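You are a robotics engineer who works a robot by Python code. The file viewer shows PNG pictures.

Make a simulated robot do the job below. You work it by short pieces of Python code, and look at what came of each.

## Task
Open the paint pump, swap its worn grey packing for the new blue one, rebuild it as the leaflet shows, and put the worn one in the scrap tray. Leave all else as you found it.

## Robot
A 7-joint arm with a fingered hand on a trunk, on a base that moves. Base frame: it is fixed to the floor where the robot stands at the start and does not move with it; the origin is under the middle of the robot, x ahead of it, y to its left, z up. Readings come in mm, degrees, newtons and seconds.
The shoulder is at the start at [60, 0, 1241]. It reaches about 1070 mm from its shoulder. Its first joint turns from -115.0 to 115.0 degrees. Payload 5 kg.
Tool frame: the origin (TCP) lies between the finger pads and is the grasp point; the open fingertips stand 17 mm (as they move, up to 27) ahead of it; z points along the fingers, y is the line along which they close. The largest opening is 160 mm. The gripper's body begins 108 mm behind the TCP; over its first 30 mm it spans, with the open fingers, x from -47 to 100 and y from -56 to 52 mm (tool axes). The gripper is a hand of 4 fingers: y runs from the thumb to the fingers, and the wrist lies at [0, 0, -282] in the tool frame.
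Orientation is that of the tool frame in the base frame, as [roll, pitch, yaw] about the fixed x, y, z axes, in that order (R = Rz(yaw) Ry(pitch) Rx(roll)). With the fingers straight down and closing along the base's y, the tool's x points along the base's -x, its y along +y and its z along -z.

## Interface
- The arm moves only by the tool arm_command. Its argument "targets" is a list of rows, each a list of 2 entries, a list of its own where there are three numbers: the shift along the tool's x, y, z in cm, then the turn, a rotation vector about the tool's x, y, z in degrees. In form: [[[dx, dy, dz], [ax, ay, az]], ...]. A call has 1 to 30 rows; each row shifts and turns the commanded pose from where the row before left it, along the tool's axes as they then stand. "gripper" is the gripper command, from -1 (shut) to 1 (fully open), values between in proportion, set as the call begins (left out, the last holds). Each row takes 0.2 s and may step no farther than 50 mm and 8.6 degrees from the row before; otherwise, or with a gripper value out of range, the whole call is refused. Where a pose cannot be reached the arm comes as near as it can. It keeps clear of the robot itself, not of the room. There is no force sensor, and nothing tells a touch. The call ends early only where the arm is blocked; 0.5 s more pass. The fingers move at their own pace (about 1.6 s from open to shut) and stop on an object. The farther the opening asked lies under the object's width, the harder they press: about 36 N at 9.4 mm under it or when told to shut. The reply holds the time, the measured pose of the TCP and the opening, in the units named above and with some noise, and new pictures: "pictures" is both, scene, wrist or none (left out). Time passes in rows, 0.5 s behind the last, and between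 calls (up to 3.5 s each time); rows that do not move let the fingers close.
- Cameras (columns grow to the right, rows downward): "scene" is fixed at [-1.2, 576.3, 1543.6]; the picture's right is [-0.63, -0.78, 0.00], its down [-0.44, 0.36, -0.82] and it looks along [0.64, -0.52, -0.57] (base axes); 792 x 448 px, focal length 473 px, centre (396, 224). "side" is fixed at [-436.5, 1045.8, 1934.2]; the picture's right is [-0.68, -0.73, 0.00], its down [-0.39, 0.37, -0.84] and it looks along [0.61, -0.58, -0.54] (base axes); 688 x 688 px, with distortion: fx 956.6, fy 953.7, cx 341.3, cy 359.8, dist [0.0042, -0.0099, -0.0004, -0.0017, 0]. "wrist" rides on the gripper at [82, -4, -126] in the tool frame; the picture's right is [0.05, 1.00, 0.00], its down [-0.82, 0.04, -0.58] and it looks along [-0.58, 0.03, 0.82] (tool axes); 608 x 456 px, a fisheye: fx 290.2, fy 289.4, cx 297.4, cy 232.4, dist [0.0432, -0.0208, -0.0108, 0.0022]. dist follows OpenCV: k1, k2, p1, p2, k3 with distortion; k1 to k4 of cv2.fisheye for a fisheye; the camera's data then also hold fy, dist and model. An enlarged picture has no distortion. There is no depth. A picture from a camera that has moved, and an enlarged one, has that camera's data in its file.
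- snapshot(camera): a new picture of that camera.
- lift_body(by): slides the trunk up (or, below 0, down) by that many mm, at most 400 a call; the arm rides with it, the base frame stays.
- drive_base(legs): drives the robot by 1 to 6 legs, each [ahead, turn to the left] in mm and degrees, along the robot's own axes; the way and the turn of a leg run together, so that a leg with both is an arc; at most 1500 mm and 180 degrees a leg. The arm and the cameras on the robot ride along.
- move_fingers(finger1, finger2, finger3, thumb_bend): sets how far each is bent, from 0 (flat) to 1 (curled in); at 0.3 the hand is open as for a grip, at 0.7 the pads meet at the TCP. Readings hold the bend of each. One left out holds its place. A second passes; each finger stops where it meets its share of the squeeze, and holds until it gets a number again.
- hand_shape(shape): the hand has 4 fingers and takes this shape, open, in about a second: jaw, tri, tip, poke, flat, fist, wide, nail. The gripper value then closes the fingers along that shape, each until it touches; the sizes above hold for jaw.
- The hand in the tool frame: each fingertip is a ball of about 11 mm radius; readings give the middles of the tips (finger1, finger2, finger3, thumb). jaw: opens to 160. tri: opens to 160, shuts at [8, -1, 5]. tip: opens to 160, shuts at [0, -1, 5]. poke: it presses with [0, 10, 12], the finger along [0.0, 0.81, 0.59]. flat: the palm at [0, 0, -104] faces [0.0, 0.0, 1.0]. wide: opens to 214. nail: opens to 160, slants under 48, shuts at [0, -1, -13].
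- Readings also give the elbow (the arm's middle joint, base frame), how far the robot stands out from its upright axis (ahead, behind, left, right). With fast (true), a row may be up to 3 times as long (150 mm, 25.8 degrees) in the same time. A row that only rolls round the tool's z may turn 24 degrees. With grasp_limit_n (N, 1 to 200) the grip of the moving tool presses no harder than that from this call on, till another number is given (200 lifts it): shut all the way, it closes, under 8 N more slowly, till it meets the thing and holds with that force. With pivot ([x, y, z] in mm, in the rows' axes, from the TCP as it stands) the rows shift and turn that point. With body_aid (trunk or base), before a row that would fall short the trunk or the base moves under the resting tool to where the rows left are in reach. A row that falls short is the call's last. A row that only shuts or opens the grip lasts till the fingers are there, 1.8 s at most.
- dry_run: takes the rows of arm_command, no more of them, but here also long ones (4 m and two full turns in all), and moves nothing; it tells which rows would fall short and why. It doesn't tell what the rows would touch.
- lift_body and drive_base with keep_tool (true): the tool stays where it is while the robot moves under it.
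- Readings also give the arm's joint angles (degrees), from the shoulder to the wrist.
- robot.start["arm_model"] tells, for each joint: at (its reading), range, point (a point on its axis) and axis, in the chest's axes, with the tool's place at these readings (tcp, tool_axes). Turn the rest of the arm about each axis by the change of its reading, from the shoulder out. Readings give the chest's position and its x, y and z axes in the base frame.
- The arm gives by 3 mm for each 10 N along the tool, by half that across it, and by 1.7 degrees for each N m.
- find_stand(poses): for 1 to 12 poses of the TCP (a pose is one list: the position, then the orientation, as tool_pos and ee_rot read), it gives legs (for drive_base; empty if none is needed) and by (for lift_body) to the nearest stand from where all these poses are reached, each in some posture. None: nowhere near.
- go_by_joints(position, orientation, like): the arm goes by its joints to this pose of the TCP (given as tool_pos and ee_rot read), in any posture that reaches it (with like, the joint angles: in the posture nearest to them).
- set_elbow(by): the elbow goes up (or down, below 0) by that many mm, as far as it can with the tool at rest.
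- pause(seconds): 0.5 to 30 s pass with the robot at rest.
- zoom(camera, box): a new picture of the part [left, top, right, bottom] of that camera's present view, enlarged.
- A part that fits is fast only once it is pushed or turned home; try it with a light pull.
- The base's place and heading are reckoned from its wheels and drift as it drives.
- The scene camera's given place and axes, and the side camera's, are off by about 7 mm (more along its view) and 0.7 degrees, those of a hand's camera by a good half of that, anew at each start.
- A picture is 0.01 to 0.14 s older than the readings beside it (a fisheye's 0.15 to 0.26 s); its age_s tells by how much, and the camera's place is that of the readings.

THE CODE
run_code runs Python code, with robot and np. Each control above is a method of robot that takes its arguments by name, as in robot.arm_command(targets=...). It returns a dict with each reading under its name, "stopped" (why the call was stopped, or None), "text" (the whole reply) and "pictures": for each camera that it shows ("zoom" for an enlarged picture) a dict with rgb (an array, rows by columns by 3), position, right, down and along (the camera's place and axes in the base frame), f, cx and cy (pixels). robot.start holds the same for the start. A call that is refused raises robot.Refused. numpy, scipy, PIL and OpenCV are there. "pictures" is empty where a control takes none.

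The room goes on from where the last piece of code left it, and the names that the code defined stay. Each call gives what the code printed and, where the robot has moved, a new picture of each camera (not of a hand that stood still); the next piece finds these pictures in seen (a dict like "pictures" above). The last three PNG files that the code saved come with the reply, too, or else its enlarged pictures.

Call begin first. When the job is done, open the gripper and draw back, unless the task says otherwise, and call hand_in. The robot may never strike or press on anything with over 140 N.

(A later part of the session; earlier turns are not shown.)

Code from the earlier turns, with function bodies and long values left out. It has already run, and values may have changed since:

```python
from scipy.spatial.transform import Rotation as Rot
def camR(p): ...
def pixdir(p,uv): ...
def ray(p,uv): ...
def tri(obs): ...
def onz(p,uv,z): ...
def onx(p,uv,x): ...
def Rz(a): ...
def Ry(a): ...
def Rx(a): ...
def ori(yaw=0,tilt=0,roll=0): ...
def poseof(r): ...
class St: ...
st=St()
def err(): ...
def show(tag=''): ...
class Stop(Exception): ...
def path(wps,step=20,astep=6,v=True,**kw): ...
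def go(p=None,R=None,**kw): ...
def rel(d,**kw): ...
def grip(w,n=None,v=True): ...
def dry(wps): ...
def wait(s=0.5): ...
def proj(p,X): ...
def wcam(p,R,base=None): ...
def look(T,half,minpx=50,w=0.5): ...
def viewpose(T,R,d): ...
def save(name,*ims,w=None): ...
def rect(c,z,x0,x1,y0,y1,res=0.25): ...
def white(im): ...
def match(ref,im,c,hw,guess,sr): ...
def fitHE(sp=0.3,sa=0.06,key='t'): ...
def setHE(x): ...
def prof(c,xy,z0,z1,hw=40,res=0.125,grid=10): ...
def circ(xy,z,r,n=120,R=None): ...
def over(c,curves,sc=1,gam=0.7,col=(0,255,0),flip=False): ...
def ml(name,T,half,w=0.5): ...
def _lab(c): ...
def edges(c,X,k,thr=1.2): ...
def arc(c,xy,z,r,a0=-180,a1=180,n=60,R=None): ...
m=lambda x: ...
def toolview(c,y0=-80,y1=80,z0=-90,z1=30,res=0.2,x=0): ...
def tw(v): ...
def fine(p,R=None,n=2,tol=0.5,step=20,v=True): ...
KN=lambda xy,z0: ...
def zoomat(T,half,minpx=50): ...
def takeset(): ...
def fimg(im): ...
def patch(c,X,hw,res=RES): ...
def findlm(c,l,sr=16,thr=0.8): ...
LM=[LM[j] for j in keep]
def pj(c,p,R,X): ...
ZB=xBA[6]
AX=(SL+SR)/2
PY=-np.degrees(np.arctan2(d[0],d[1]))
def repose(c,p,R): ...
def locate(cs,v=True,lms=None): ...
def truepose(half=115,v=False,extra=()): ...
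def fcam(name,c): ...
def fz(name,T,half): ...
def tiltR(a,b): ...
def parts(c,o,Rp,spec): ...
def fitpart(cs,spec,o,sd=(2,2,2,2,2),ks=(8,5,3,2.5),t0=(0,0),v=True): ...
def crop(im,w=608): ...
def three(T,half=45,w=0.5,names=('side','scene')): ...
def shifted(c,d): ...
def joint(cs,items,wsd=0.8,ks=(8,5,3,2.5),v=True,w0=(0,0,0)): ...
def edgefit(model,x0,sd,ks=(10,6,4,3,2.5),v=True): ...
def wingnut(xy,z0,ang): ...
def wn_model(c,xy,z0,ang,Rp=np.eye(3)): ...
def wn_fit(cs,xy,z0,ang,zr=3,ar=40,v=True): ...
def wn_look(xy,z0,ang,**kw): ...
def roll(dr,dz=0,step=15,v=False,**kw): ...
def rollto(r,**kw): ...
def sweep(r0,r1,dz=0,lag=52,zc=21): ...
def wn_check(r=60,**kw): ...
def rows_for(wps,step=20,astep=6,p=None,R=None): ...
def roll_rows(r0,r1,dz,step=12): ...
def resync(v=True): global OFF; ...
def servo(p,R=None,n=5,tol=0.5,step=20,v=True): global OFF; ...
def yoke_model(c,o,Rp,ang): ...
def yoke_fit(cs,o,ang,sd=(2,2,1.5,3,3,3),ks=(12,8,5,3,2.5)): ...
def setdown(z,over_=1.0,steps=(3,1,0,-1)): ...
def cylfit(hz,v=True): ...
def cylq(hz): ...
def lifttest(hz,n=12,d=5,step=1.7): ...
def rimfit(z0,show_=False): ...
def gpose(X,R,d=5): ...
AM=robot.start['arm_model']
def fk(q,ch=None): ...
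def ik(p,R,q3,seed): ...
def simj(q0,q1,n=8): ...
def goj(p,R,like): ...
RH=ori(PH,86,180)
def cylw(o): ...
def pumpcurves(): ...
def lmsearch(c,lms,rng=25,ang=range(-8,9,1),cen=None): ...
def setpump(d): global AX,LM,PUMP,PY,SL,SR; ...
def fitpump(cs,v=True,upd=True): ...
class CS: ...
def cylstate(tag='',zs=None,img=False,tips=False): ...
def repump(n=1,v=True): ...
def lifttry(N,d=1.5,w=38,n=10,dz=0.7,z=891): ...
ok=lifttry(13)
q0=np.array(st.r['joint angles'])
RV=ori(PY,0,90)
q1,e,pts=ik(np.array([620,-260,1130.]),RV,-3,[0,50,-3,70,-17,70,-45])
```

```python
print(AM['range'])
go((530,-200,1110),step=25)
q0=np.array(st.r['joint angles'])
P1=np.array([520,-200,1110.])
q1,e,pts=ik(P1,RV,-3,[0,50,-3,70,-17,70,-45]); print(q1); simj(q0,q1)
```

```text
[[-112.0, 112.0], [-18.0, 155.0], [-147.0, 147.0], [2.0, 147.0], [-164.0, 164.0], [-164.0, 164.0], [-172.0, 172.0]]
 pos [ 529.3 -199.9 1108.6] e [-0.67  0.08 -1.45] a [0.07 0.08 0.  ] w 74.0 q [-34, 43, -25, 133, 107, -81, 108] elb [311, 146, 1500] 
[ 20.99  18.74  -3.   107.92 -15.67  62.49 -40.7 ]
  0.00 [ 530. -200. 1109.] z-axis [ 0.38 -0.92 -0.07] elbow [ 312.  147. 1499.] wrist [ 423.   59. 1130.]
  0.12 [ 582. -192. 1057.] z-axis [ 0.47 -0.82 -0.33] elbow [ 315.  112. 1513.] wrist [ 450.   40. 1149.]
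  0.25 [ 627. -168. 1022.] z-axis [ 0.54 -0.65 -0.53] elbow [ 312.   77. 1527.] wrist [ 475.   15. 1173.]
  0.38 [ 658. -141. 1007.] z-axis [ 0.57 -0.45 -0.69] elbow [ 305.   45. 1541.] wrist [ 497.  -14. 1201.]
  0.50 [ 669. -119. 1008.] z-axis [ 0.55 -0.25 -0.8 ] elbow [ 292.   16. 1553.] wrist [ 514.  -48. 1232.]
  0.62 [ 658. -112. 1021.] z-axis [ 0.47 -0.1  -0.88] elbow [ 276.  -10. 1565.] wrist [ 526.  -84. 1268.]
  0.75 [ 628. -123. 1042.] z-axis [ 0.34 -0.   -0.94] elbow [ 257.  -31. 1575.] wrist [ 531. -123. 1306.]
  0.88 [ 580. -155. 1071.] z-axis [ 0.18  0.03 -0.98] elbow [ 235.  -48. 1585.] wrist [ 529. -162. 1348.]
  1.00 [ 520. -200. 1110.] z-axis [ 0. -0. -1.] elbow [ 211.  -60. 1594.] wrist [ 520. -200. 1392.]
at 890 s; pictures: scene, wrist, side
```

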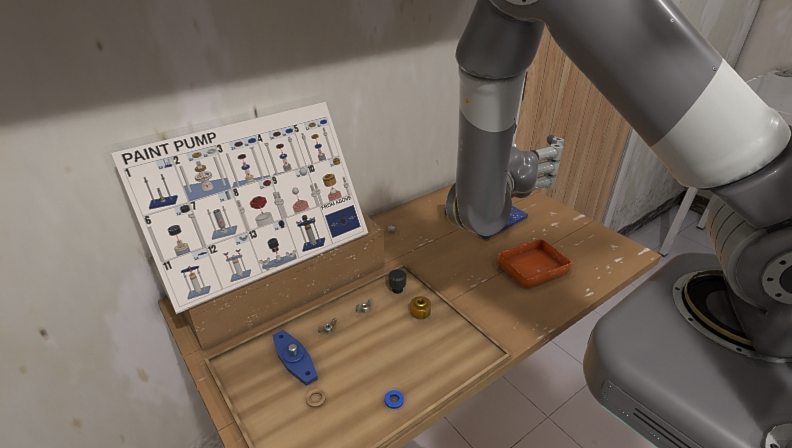

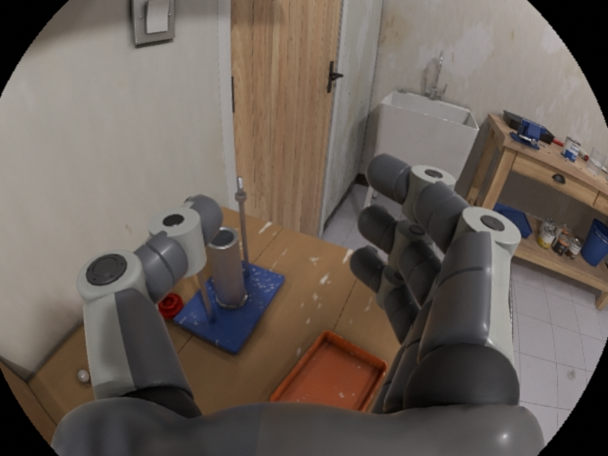

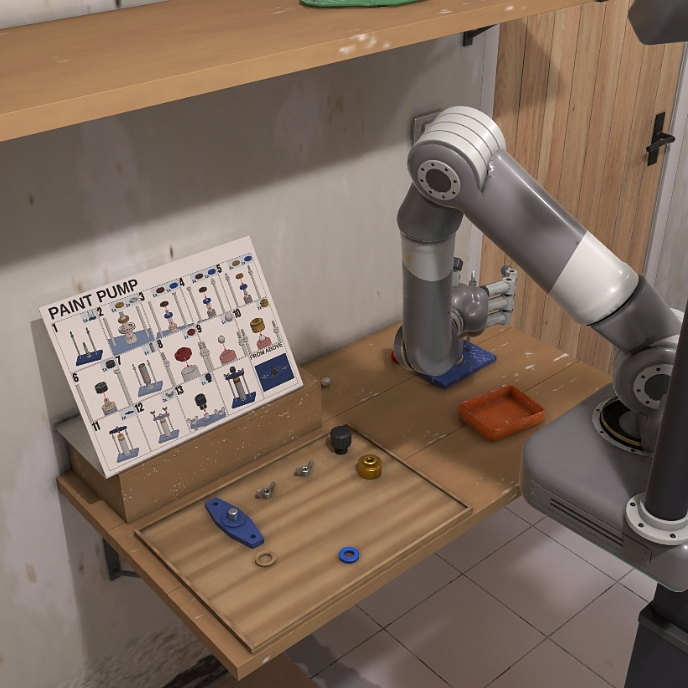

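```python
goj(P1,RV,q1)
st.roll=90; OFF=np.zeros(3)
st.r=robot.hand_shape(shape='tip'); grip(62,200)
go((*AX,1075),RV,step=25)
cs=[look((*AX,ZB),115) for i in range(2)]
rel((-15,25,0),v=False); cs+=[look((*AX,ZB),115) for i in range(2)]
rel((15,0,-10),v=False); cs+=[look((*AX,ZB),115) for i in range(2)]
fitpump(cs); fitpump(cs); print(AX,PY)
c=cs[-1]; locate([c]); s=look((765,-265,815),45)
save('a',over(c,pumpcurves()+[l['X'][None] for l in LM],sc=1.3),over(s,[circ((760.4,-258.4),818.3,23.6)]))
```

```text
goj pos [ 520.5 -201.2 1110. ] e [ 0.5 -1.2  0. ] a [ 0.1  -0.2  -0.07] w 74.3 q [21, 19, -4, 108, -15, 62, -41] elb [208, -63, 1593] 
grip 62 -> 62.9 [[-0.2, 40.6, 6.0], [-0.4, -44.7, 3.7]] [ 0.6 -0.8  0. ]
 pos [ 685.8 -326.5 1074.1] e [ 0.27 -1.19 -0.9 ] a [ 0.1  -0.   -0.07] w 62.9 q [26, 51, -4, 60, -20, 83, -52] elb [352, -140, 1456] 
pump [ 13.6  -29.71   1.88] n 174 res 0.05 tool dz [-0.4   0.23  1.25  1.22 -1.1  -0.47]
pump [ 13.59 -29.71   1.88] n 174 res 0.05 tool dz [-0.41  0.26  1.25  1.22 -1.12 -0.47]
[ 685.83 -326.03] -0.7075298622293278
locate n=27 true-read [-0.84 -0.32 -0.46  0.01  0.03  0.08] sd [0.27 0.23 0.15] res 0.05
at 906 s; pictures: scene, wrist, side, a.png
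```

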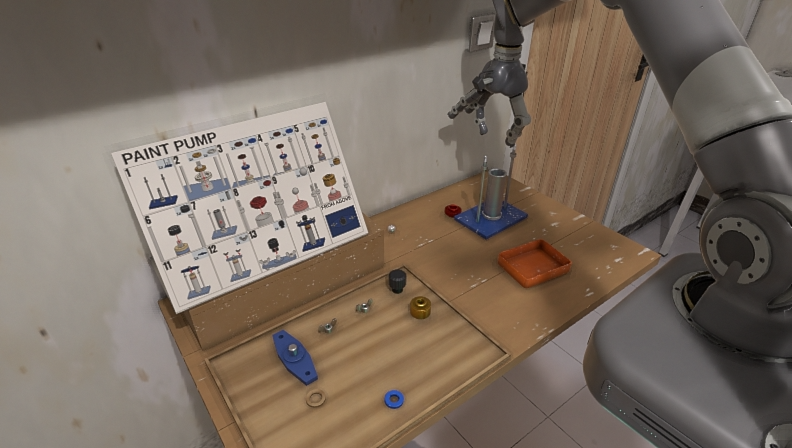

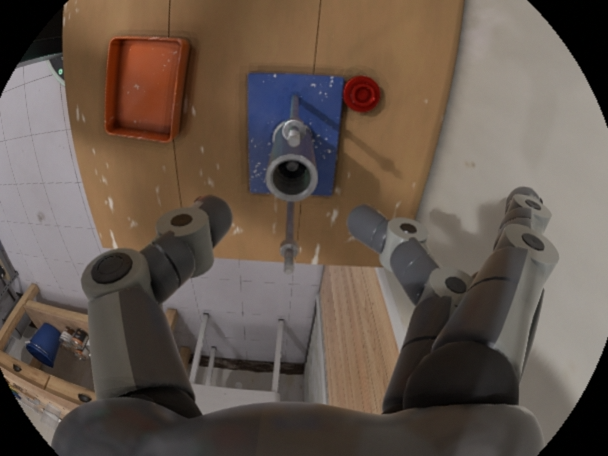

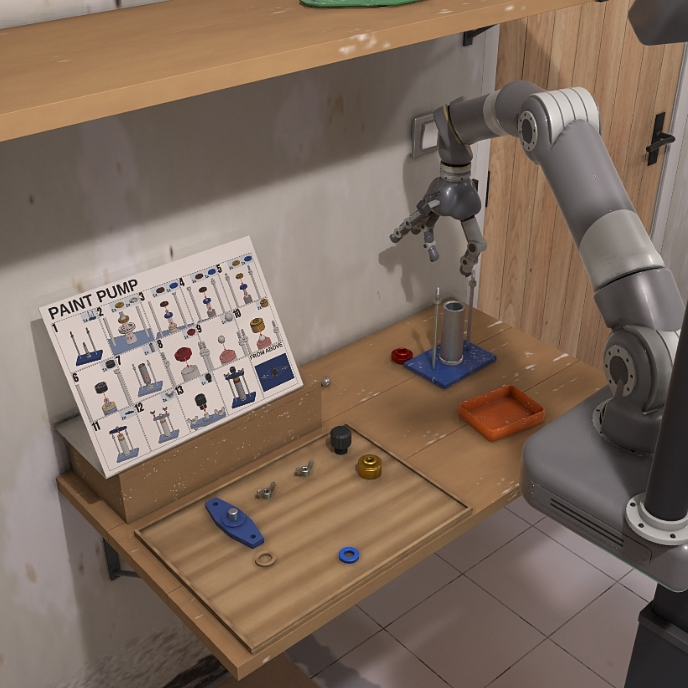

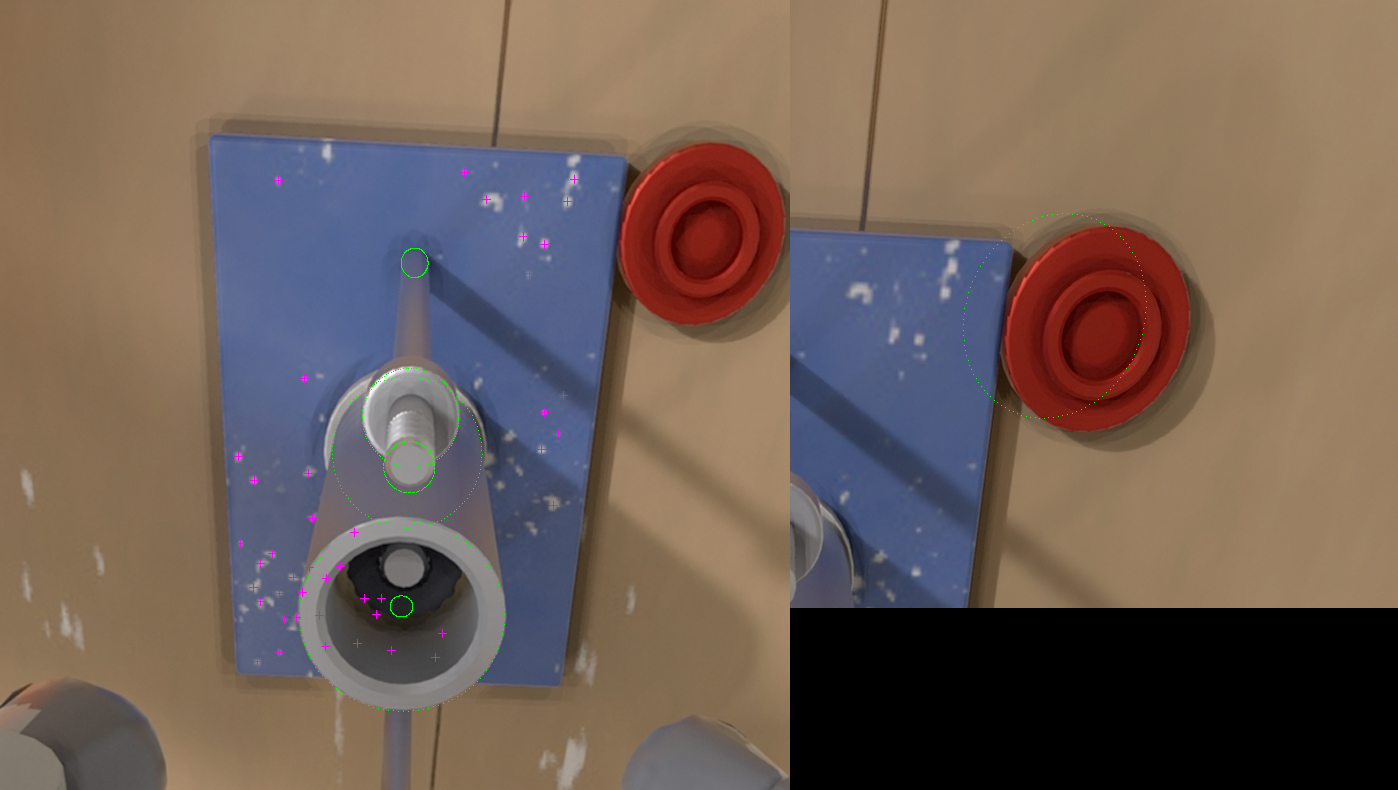

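```python
RV=ori(PY,0,90)
class V: z0=-30.
def vstate(tag='',loc=True,img=False):
    q,Q,cs=truepose() if loc else (*poseof(st.r),None)
    y,sc,im=rimfit(V.z0); V.z0=y[2]; top=q+Q@y; V.top=top; V.y=y
    t=np.array(st.r['fingertips'])[[1,3]]
    print(tag,'cmdz %.1f'%st.p[2],'hand-cmd',np.round(q-st.p,1),'lift %.1f'%(top[2]-950.3),'topxy',np.round(top[:2]-AX,1),'rim in tool',np.round(y,1),'w',st.r['width'],'tips',t[:,1:].ravel().tolist(),'sc',sc)
    return im
go((*AX,1030),RV,step=15,v=False); servo((*AX,975),RV,step=10)
q,Q,cs=servo((*AX,921),RV,step=6,tol=0.4)
V.z0=-29.5; vstate('open')
grip(50,5,v=False); grip(25,5,v=False); vstate('5N'); grip(25,8,v=False); i1=vstate('8N')
for i in range(8):
    rel((0,0,1.2),v=False); i2=vstate('up')
    if V.z0>-22: break
save('a',i1,i2,toolview(look(tw((0,0,-10)),60),y0=-60,y1=60,z0=-70,z1=30))
```

```text
servo err [-0.4  -0.38  0.37] OFF [-0.19 -0.2   0.18] it 0
servo err [-0.11  0.26  0.24] OFF [ 0.16 -0.28  0.56] it 2
open cmdz 920.3 hand-cmd [ 0.6 -0.4  0.9] lift -0.1 topxy [0.2 0.6] rim in tool [  0.4   0.2 -29. ] w 62.9 tips [41.5, 6.8, -44.1, 4.5] sc 107
5N cmdz 920.3 hand-cmd [ 0.4 -0.4  0.7] lift -0.2 topxy [0.3 0.5] rim in tool [  0.3   0.6 -29. ] w 41.5 tips [34.1, 7.6, -34.0, 4.0] sc 99
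8N cmdz 920.3 hand-cmd [ 0.6 -0.4  0.8] lift -0.2 topxy [0.5 0.2] rim in tool [  0.1   0.7 -29. ] w 41.7 tips [31.7, 6.9, -34.0, 4.0] sc 116
up cmdz 921.5 hand-cmd [ 0.4 -0.3 -0.4] lift -0.1 topxy [0.4 0.5] rim in tool [  0.3   0.8 -29.1] w 41.7 tips [31.7, 6.9, -34.0, 4.0] sc 103
up cmdz 922.7 hand-cmd [ 0.4 -0.1  0.4] lift 1.8 topxy [0.6 0.8] rim in tool [  0.4   0.8 -29. ] w 41.7 tips [31.7, 6.9, -34.0, 4.0] sc 93
up cmdz 923.9 hand-cmd [ 0.5 -0.3 -0. ] lift 2.5 topxy [0.7 0.4] rim in tool [  0.1   0.8 -28.9] w 41.7 tips [31.7, 6.9, -34.0, 4.0] sc 108
up cmdz 925.1 hand-cmd [ 0.8 -0.5 -0. ] lift 3.6 topxy [1.  0.3] rim in tool [  0.2   0.8 -28.9] w 41.7 tips [31.7, 6.9, -34.0, 4.0] sc 101
up cmdz 926.3 hand-cmd [ 0.6 -0.3 -0. ] lift 4.9 topxy [0.8 0.4] rim in tool [  0.1   0.9 -28.9] w 41.7 tips [31.7, 6.9, -34.0, 4.0] sc 101
up cmdz 927.5 hand-cmd [ 1.  -0.5  0. ] lift 6.2 topxy [1.2 0.2] rim in tool [  0.2   0.8 -28.9] w 41.7 tips [31.7, 6.9, -34.0, 4.0] sc 100
up cmdz 928.7 hand-cmd [ 0.7 -0.4 -0. ] lift 7.3 topxy [0.9 0.3] rim in tool [  0.2   0.8 -28.9] w 41.7 tips [31.7, 6.9, -34.0, 4.0] sc 97
up cmdz 929.9 hand-cmd [ 1.1 -0.6 -0.4] lift 8.0 topxy [1.2 0.1] rim in tool [  0.1   0.8 -28.8] w 41.7 tips [31.7, 6.9, -34.0, 4.0] sc 101
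at 932 s; pictures: scene, wrist, side, a.png
```

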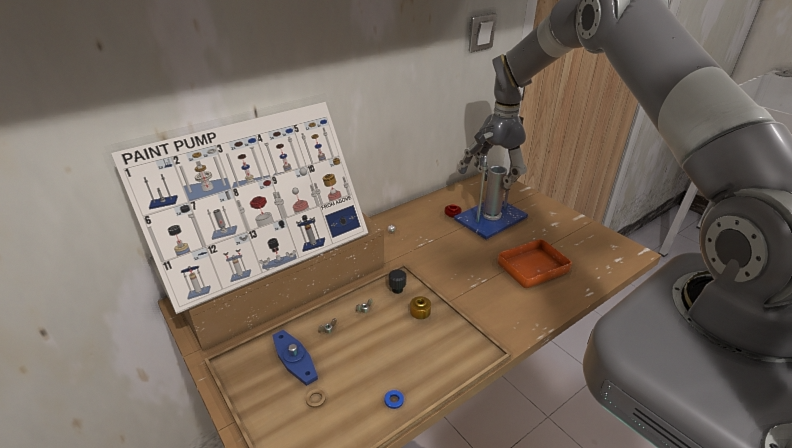

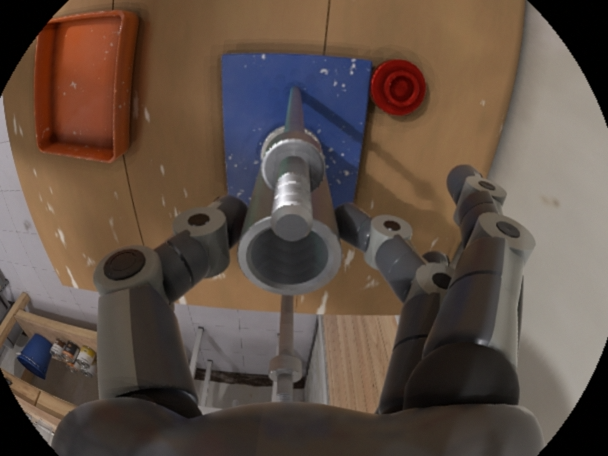

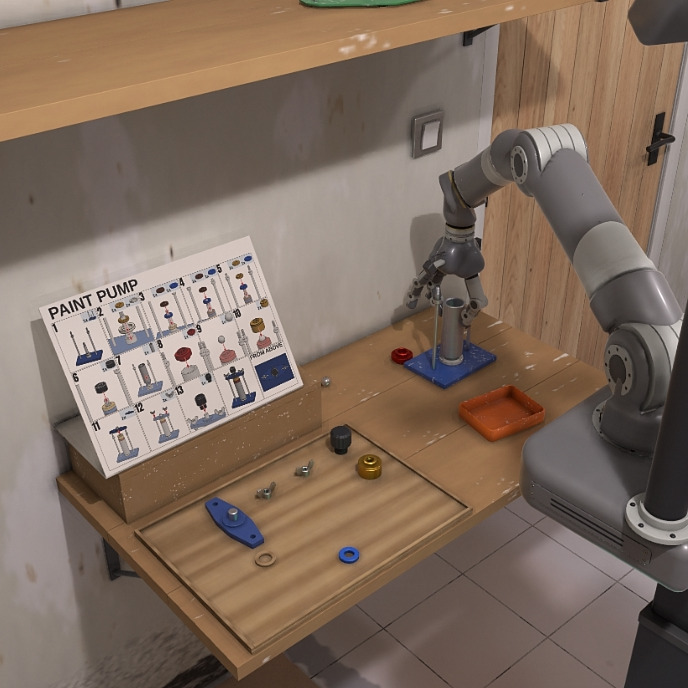

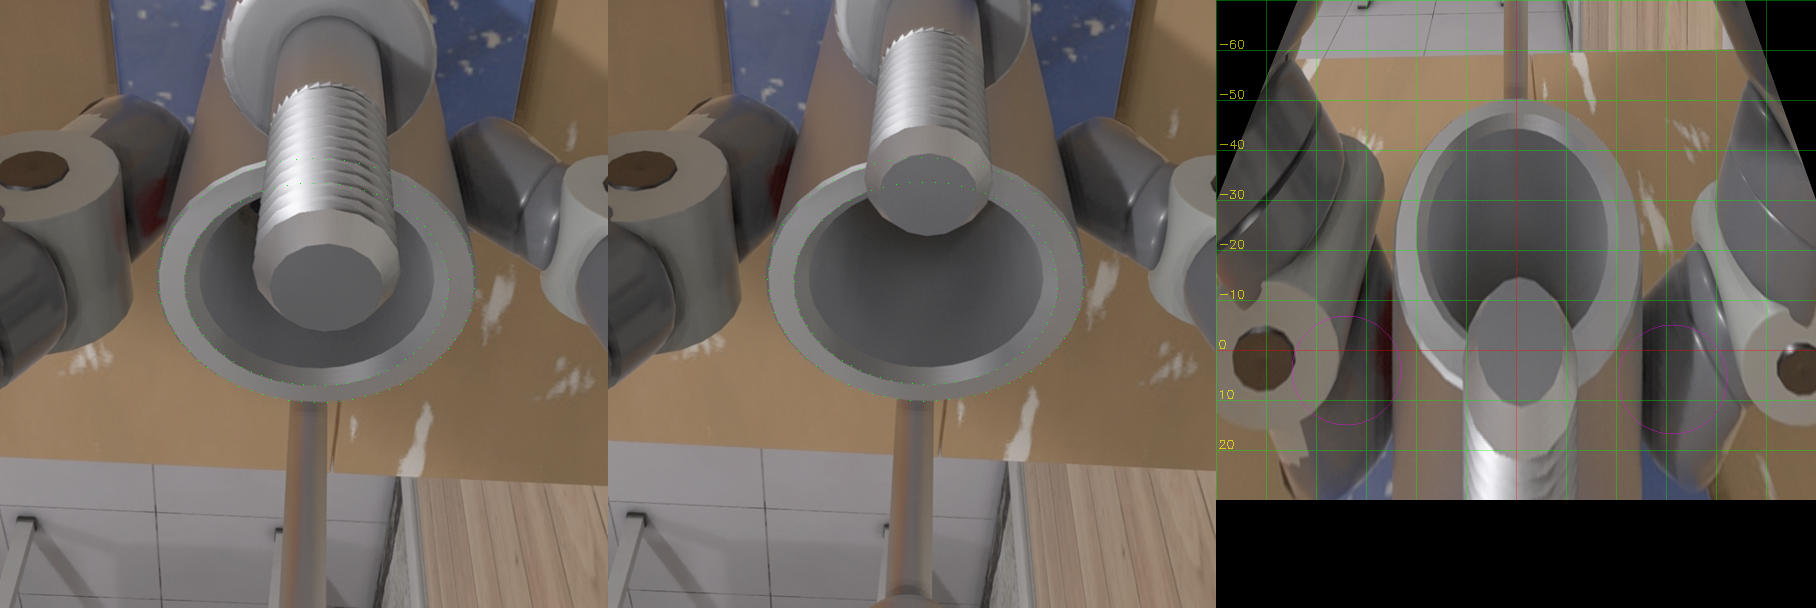

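```python
def vlift(n,dz,g=0.5,tol=1.0):
    z0=V.z0; w0=st.r['width']
    for i in range(n):
        d=-(V.top[:2]-AX)*g; d=np.clip(d,-0.5,0.5)
        rel((d[0],d[1],dz),step=2,v=False); im=vstate('up')
        if V.z0>z0+tol or st.r['width']<w0-1.2: print('SLIP'); return im
    return im
im=vlift(16,1.2)
save('a',im,crop(fz('side',np.r_[AX,850],60)['rgb']),crop(fz('scene',np.r_[AX,850],60)['rgb']))
```

```text
up cmdz 931.1 hand-cmd [0.8 0.3 2.2] lift 0.9 topxy [-0.5  1. ] rim in tool [  0.1  -0.1 -17.9] w 37.9 tips [28.3, 4.5, -30.6, 3.8] sc 89
SLIP
at 934 s; pictures: scene, wrist, side, a.png
```

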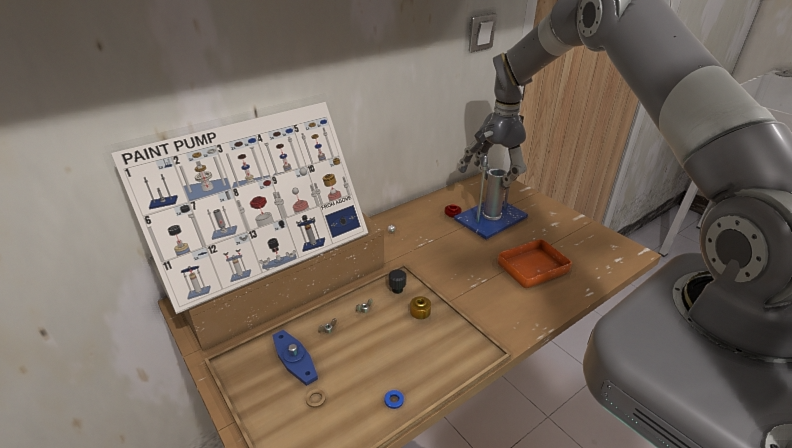

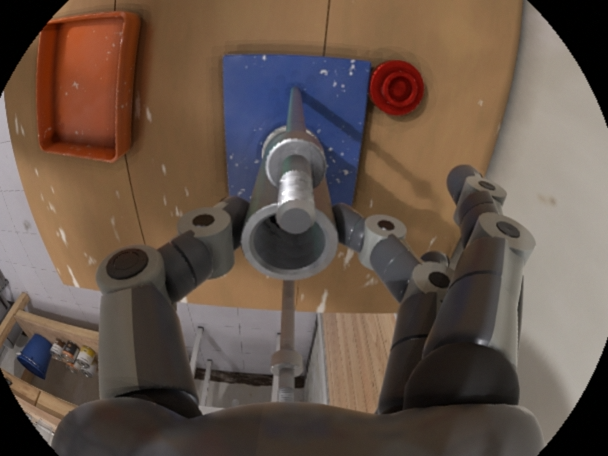

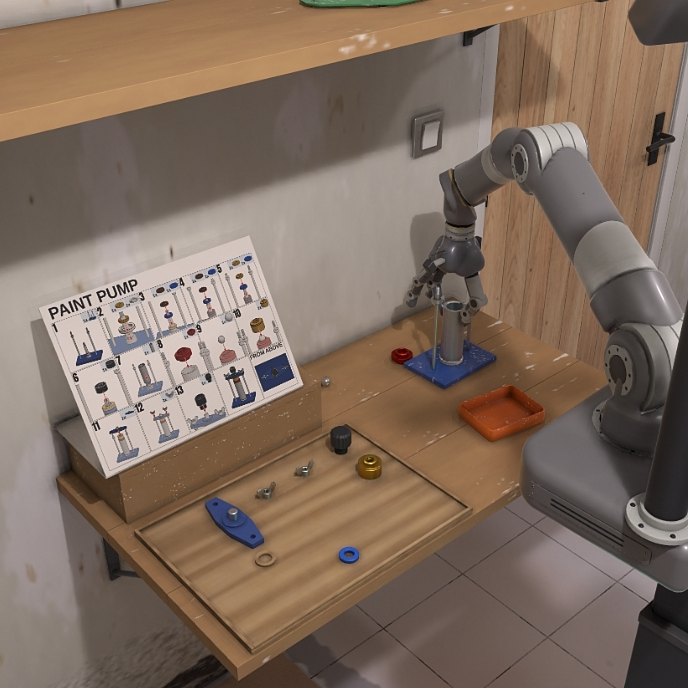

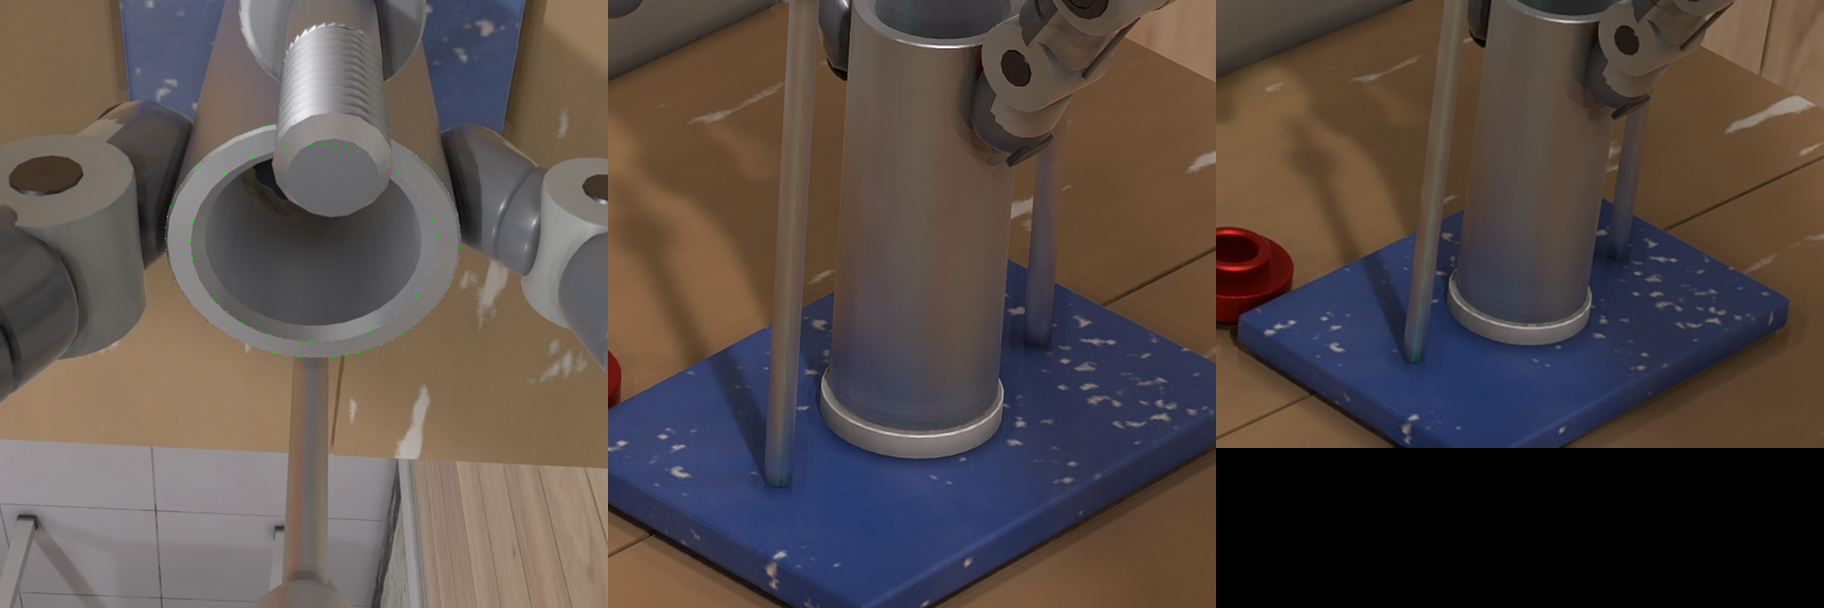

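```python
for i in range(3): vstate('rest')
for i in range(5):
    rel((0,0,1.2),v=False); im=vstate('up')
    if V.z0>-10: break
c=look(tw((0,0,-5)),45)
save('a',im,toolview(c,y0=-60,y1=60,z0=-50,z1=30,res=0.15))
```

```text
rest cmdz 931.1 hand-cmd [0.9 0.3 2.3] lift 0.3 topxy [-0.4  0.4] rim in tool [ -0.6  -0.  -17.3] w 37.9 tips [28.3, 4.5, -30.6, 3.8] sc 93
rest cmdz 931.1 hand-cmd [0.9 0.3 2.3] lift 0.3 topxy [-0.4  0.3] rim in tool [ -0.6  -0.  -17.2] w 37.9 tips [28.3, 4.5, -30.6, 3.8] sc 95
rest cmdz 931.1 hand-cmd [0.9 0.3 2.3] lift 0.3 topxy [-0.5  0.4] rim in tool [ -0.5  -0.1 -17.2] w 37.4 tips [28.3, 4.5, -30.6, 3.8] sc 89
up cmdz 932.3 hand-cmd [ 0.7 -0.5  2.9] lift 0.2 topxy [-0.4  0.2] rim in tool [  0.1   0.1 -15.4] w 37.6 tips [28.3, 4.5, -29.9, 4.0] sc 100
up cmdz 933.5 hand-cmd [ 0.3 -0.1  1.8] lift 0.3 topxy [-0.8  0.6] rim in tool [  0.    0.1 -15.3] w 37.6 tips [28.3, 4.5, -29.9, 4.0] sc 89
up cmdz 934.7 hand-cmd [0.2 0.1 1. ] lift 0.3 topxy [-1.   0.8] rim in tool [  0.1  -0.  -15. ] w 37.6 tips [28.3, 4.5, -29.9, 4.0] sc 89
up cmdz 935.9 hand-cmd [ 0.5 -0.   0.1] lift 0.4 topxy [-0.7  0.7] rim in tool [  0.1  -0.  -14.7] w 37.5 tips [28.3, 4.5, -29.9, 4.0] sc 94
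up cmdz 937.1 hand-cmd [ 0.8 -0.2 -0.2] lift 1.1 topxy [-0.3  0.5] rim in tool [  0.1   0.  -14.5] w 37.5 tips [28.3, 4.5, -29.9, 4.0] sc 97
at 945 s; pictures: scene, wrist, side, a.png
```

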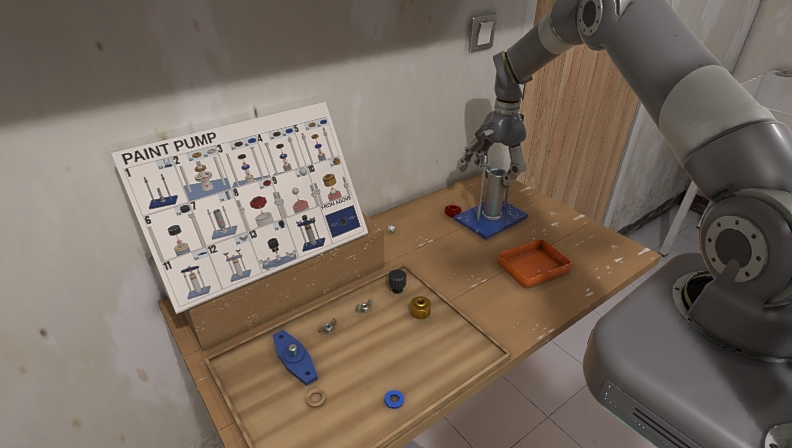

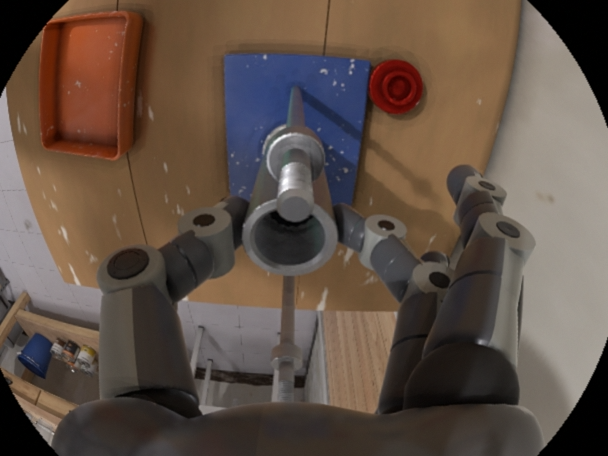

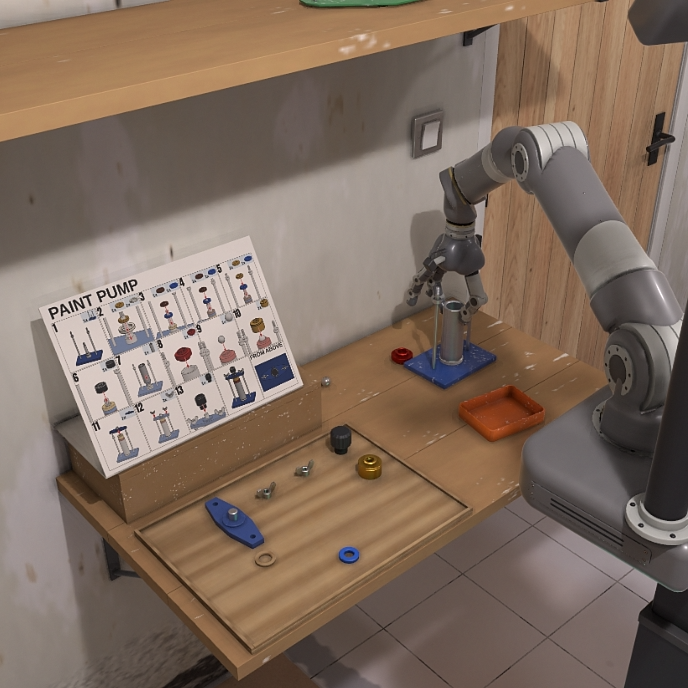

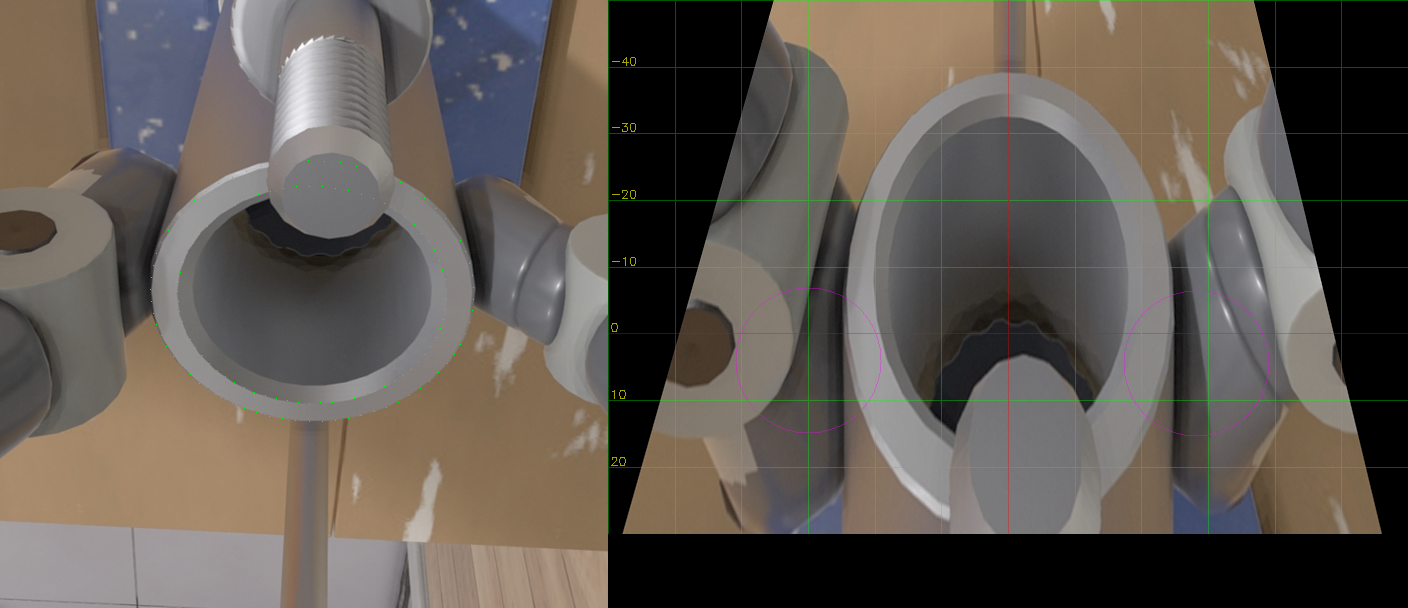

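```python
rel((0,0,-1.5),v=False); grip(50,v=True); grip(60)
q,Q,cs=servo((*AX,918),RV,step=5,tol=0.4)
print(st.r['trunk travel left (down, up)'] if 'trunk travel left (down, up)' in st.r else [k for k in st.r])
def body(dz,v=False,**kw):
    st.r=robot.lift_body(by=float(dz),**kw)
    if not kw.get('keep_tool'): st.p=st.p+[0,0,dz]
    if st.r['stopped']: print(st.r['text'])
    if v: show('body')
for dz in (0,10,30,60):
    t0=st.r['time']
    if dz: body(dz)
    t1=st.r['time']; q,Q,cs=truepose(); print(dz,'dt %.1f'%(t1-t0),'true',np.round(q-[*AX,0],2),'cmd',np.round(st.p-[*AX,0],1),np.round(Rot.from_matrix(Q@RV.T).as_rotvec(degrees=True),2),st.r['chest position'],st.r['joint angles'])
c=look((*AX,920),30); locate([look((*AX,ZB),115,w=0),c])
save('a',over(c,[circ(AX,z,5) for z in (910,920,930)]+[circ(AX,950.4,23.5)],sc=1.3))
```

```text
grip 50 -> 49.6 [[0.1, 35.3, 5.3], [-0.2, -37.1, 3.7]] [ 0.57  0.5  -0.9 ]
grip 60 -> 59.7 [[-0.3, 40.8, 6.0], [-0.4, -41.5, 3.7]] [ 0.57  0.5  -0.9 ]
servo err [ 0.28 -0.14  0.19] OFF [ 0.67 -0.23  0.58] it 3
[-850.0, 140.0]
0 dt 0.0 true [ -0.42   0.4  918.  ] cmd [ -0.9   0.  917.6] [ 0.1  -0.19 -0.  ] [0.8, -0.3, 1240.2] [26.1, 61.5, -2.8, 63.3, -14.3, 64.7, -46.1]
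10 dt 0.8 true [ -0.83  -0.35 928.19] cmd [ -0.9   0.  927.6] [ 0.1  -0.1  -0.03] [0.1, 0.1, 1248.7] [26.2, 61.3, -2.8, 63.4, -14.4, 64.9, -46.2]
30 dt 1.0 true [ -0.46  -0.57 957.44] cmd [ -0.9   0.  957.6] [ 0.1  -0.1  -0.01] [0.5, 0.0, 1281.9] [26.3, 61.6, -2.7, 63.2, -14.4, 64.7, -46.1]
60 dt 1.3 true [  -0.57   -0.16 1017.62] cmd [  -0.9    0.  1017.6] [ 0.11 -0.18 -0.  ] [-0.0, -0.4, 1340.9] [26.3, 61.5, -2.6, 63.2, -14.5, 64.8, -46.0]
locate n=36 true-read [0.12 0.79 0.29 0.04 0.1  0.05] sd [0.3  0.23 0.1 ] res 0.14
at 958 s; pictures: scene, wrist, side, a.png
```

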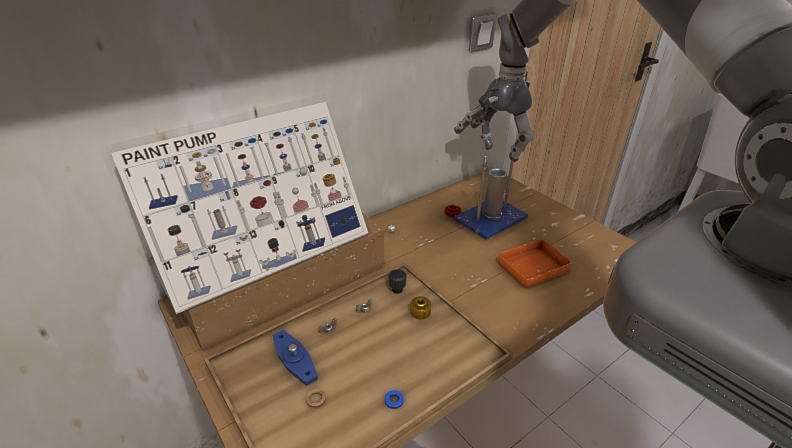

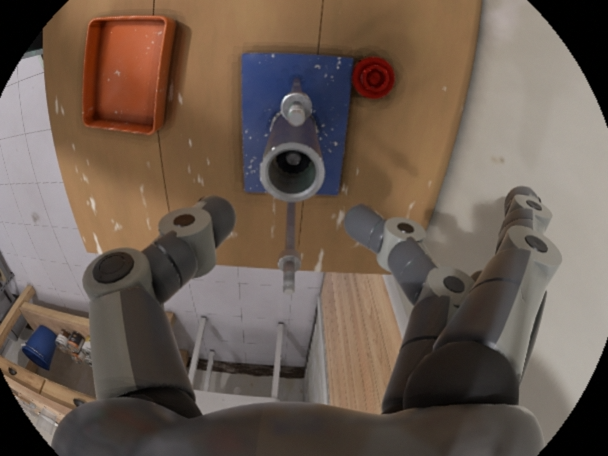

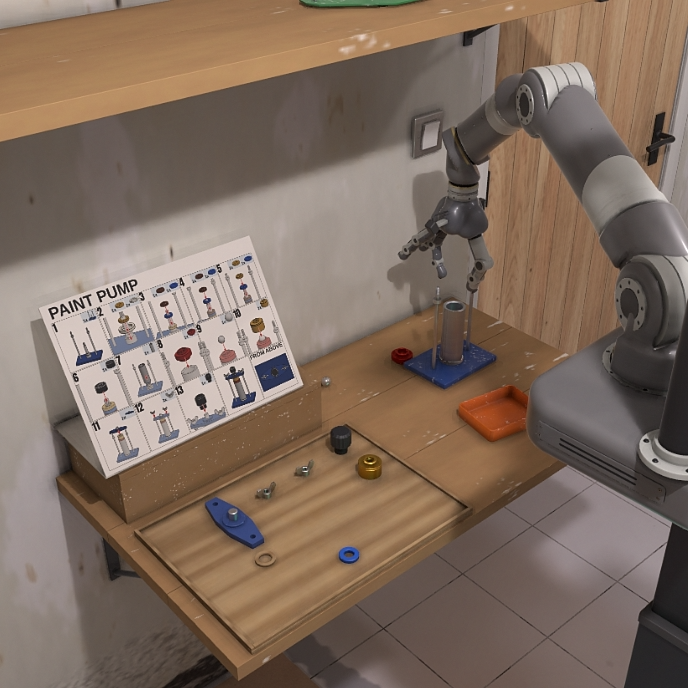

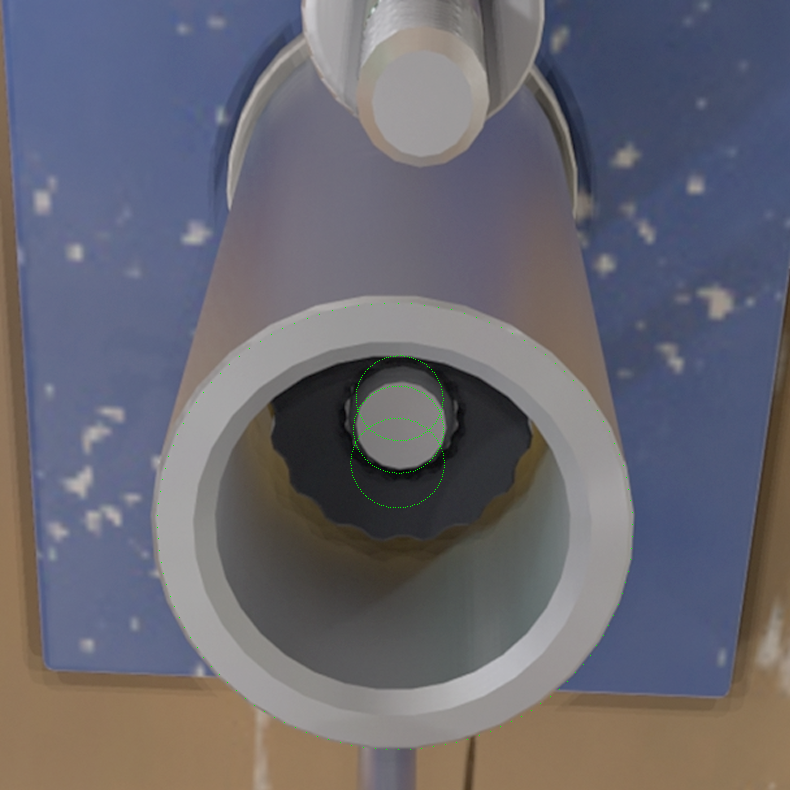

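```python
body(-100)
q,Q,cs=servo((AX[0]+0.2,AX[1]+0.2,918),RV,step=5,tol=0.4)
V.z0=-32.3; grip(50,5,v=False); grip(25,5,v=False); grip(25,8,v=False); vstate('8N')
body(30); im=vstate('b30')
save('a',im,crop(fz('side',np.r_[AX,850],60)['rgb']),crop(fz('scene',np.r_[AX,850],60)['rgb']))
```

```text
servo err [-0.66  0.14  0.48] OFF [ 0.41 -0.06  0.73] it 5
8N cmdz 917.6 hand-cmd [0.3 0.1 0.4] lift -0.1 topxy [-0.2  0.2] rim in tool [ -0.    0.3 -32.1] w 42.8 tips [31.0, 6.3, -33.1, 3.9] sc 110
b30 cmdz 947.6 hand-cmd [ 0.8 -0.2  0.6] lift 29.8 topxy [ 0.6 -0.1] rim in tool [ -0.1   0.4 -31.9] w 42.4 tips [31.0, 6.3, -33.1, 3.9] sc 105
at 972 s; pictures: scene, wrist, side, a.png
```

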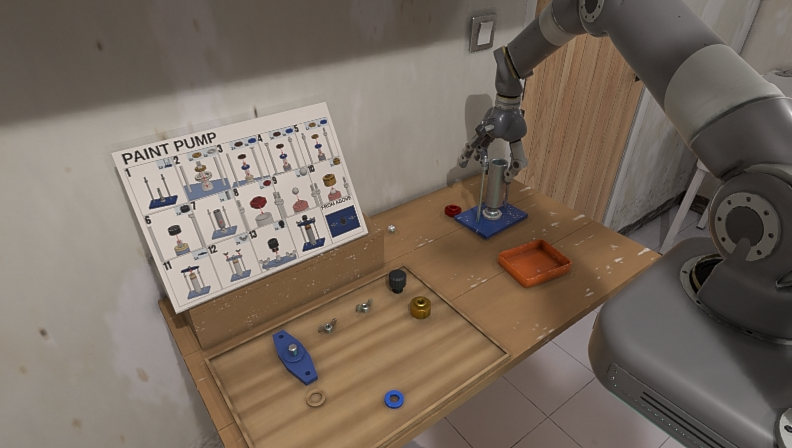

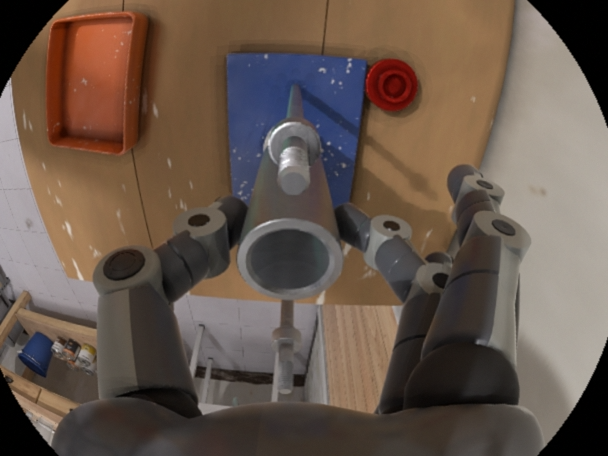

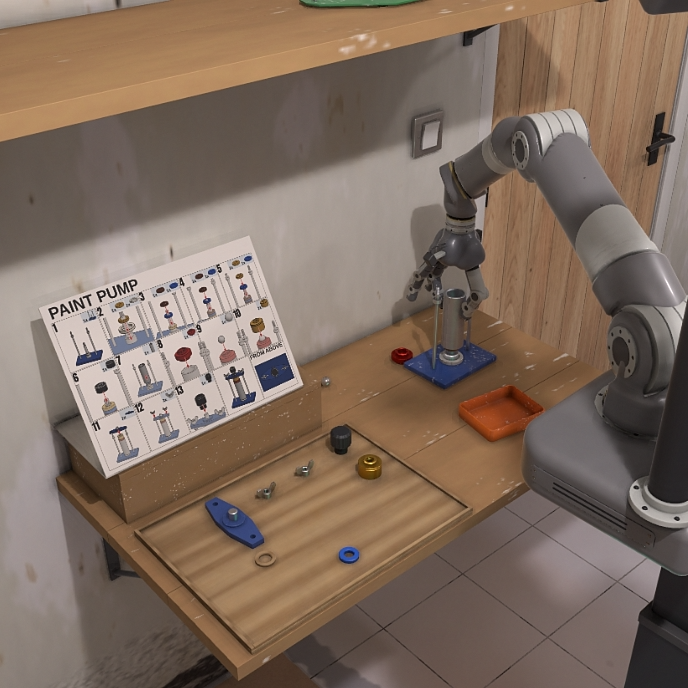

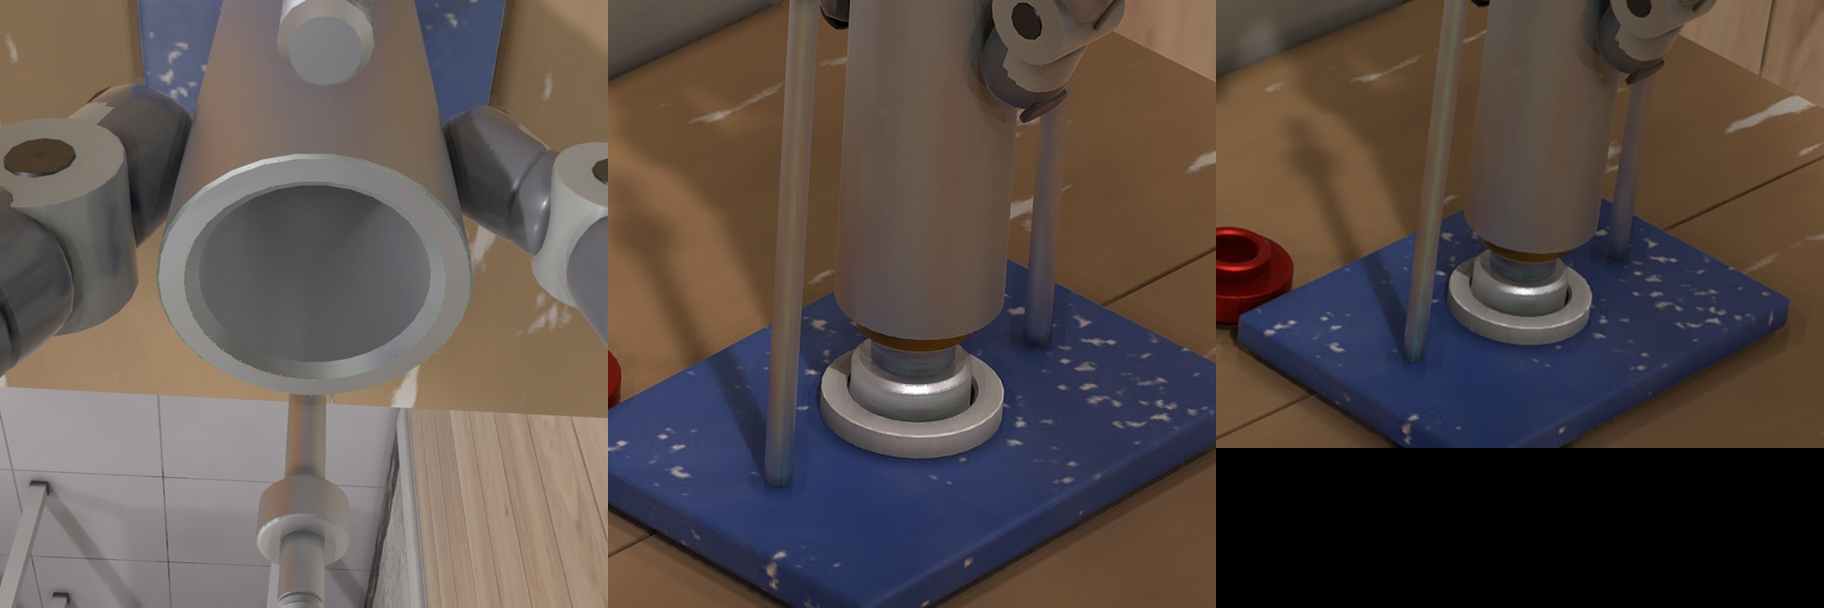

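```python
body(82); im=vstate('b112')
a=fz('side',np.r_[AX,885],65); b=fz('scene',np.r_[AX,885],65)
save('a',im,crop(a['rgb']),crop(b['rgb']))
```

```text
b112 cmdz 1029.6 hand-cmd [1.1 0.1 0.5] lift 102.1 topxy [0.2 1.1] rim in tool [  0.9  -0.2 -22.3] w 39.6 tips [28.9, 6.2, -32.2, 3.8] sc 22
at 974 s; pictures: scene, wrist, side, a.png
```

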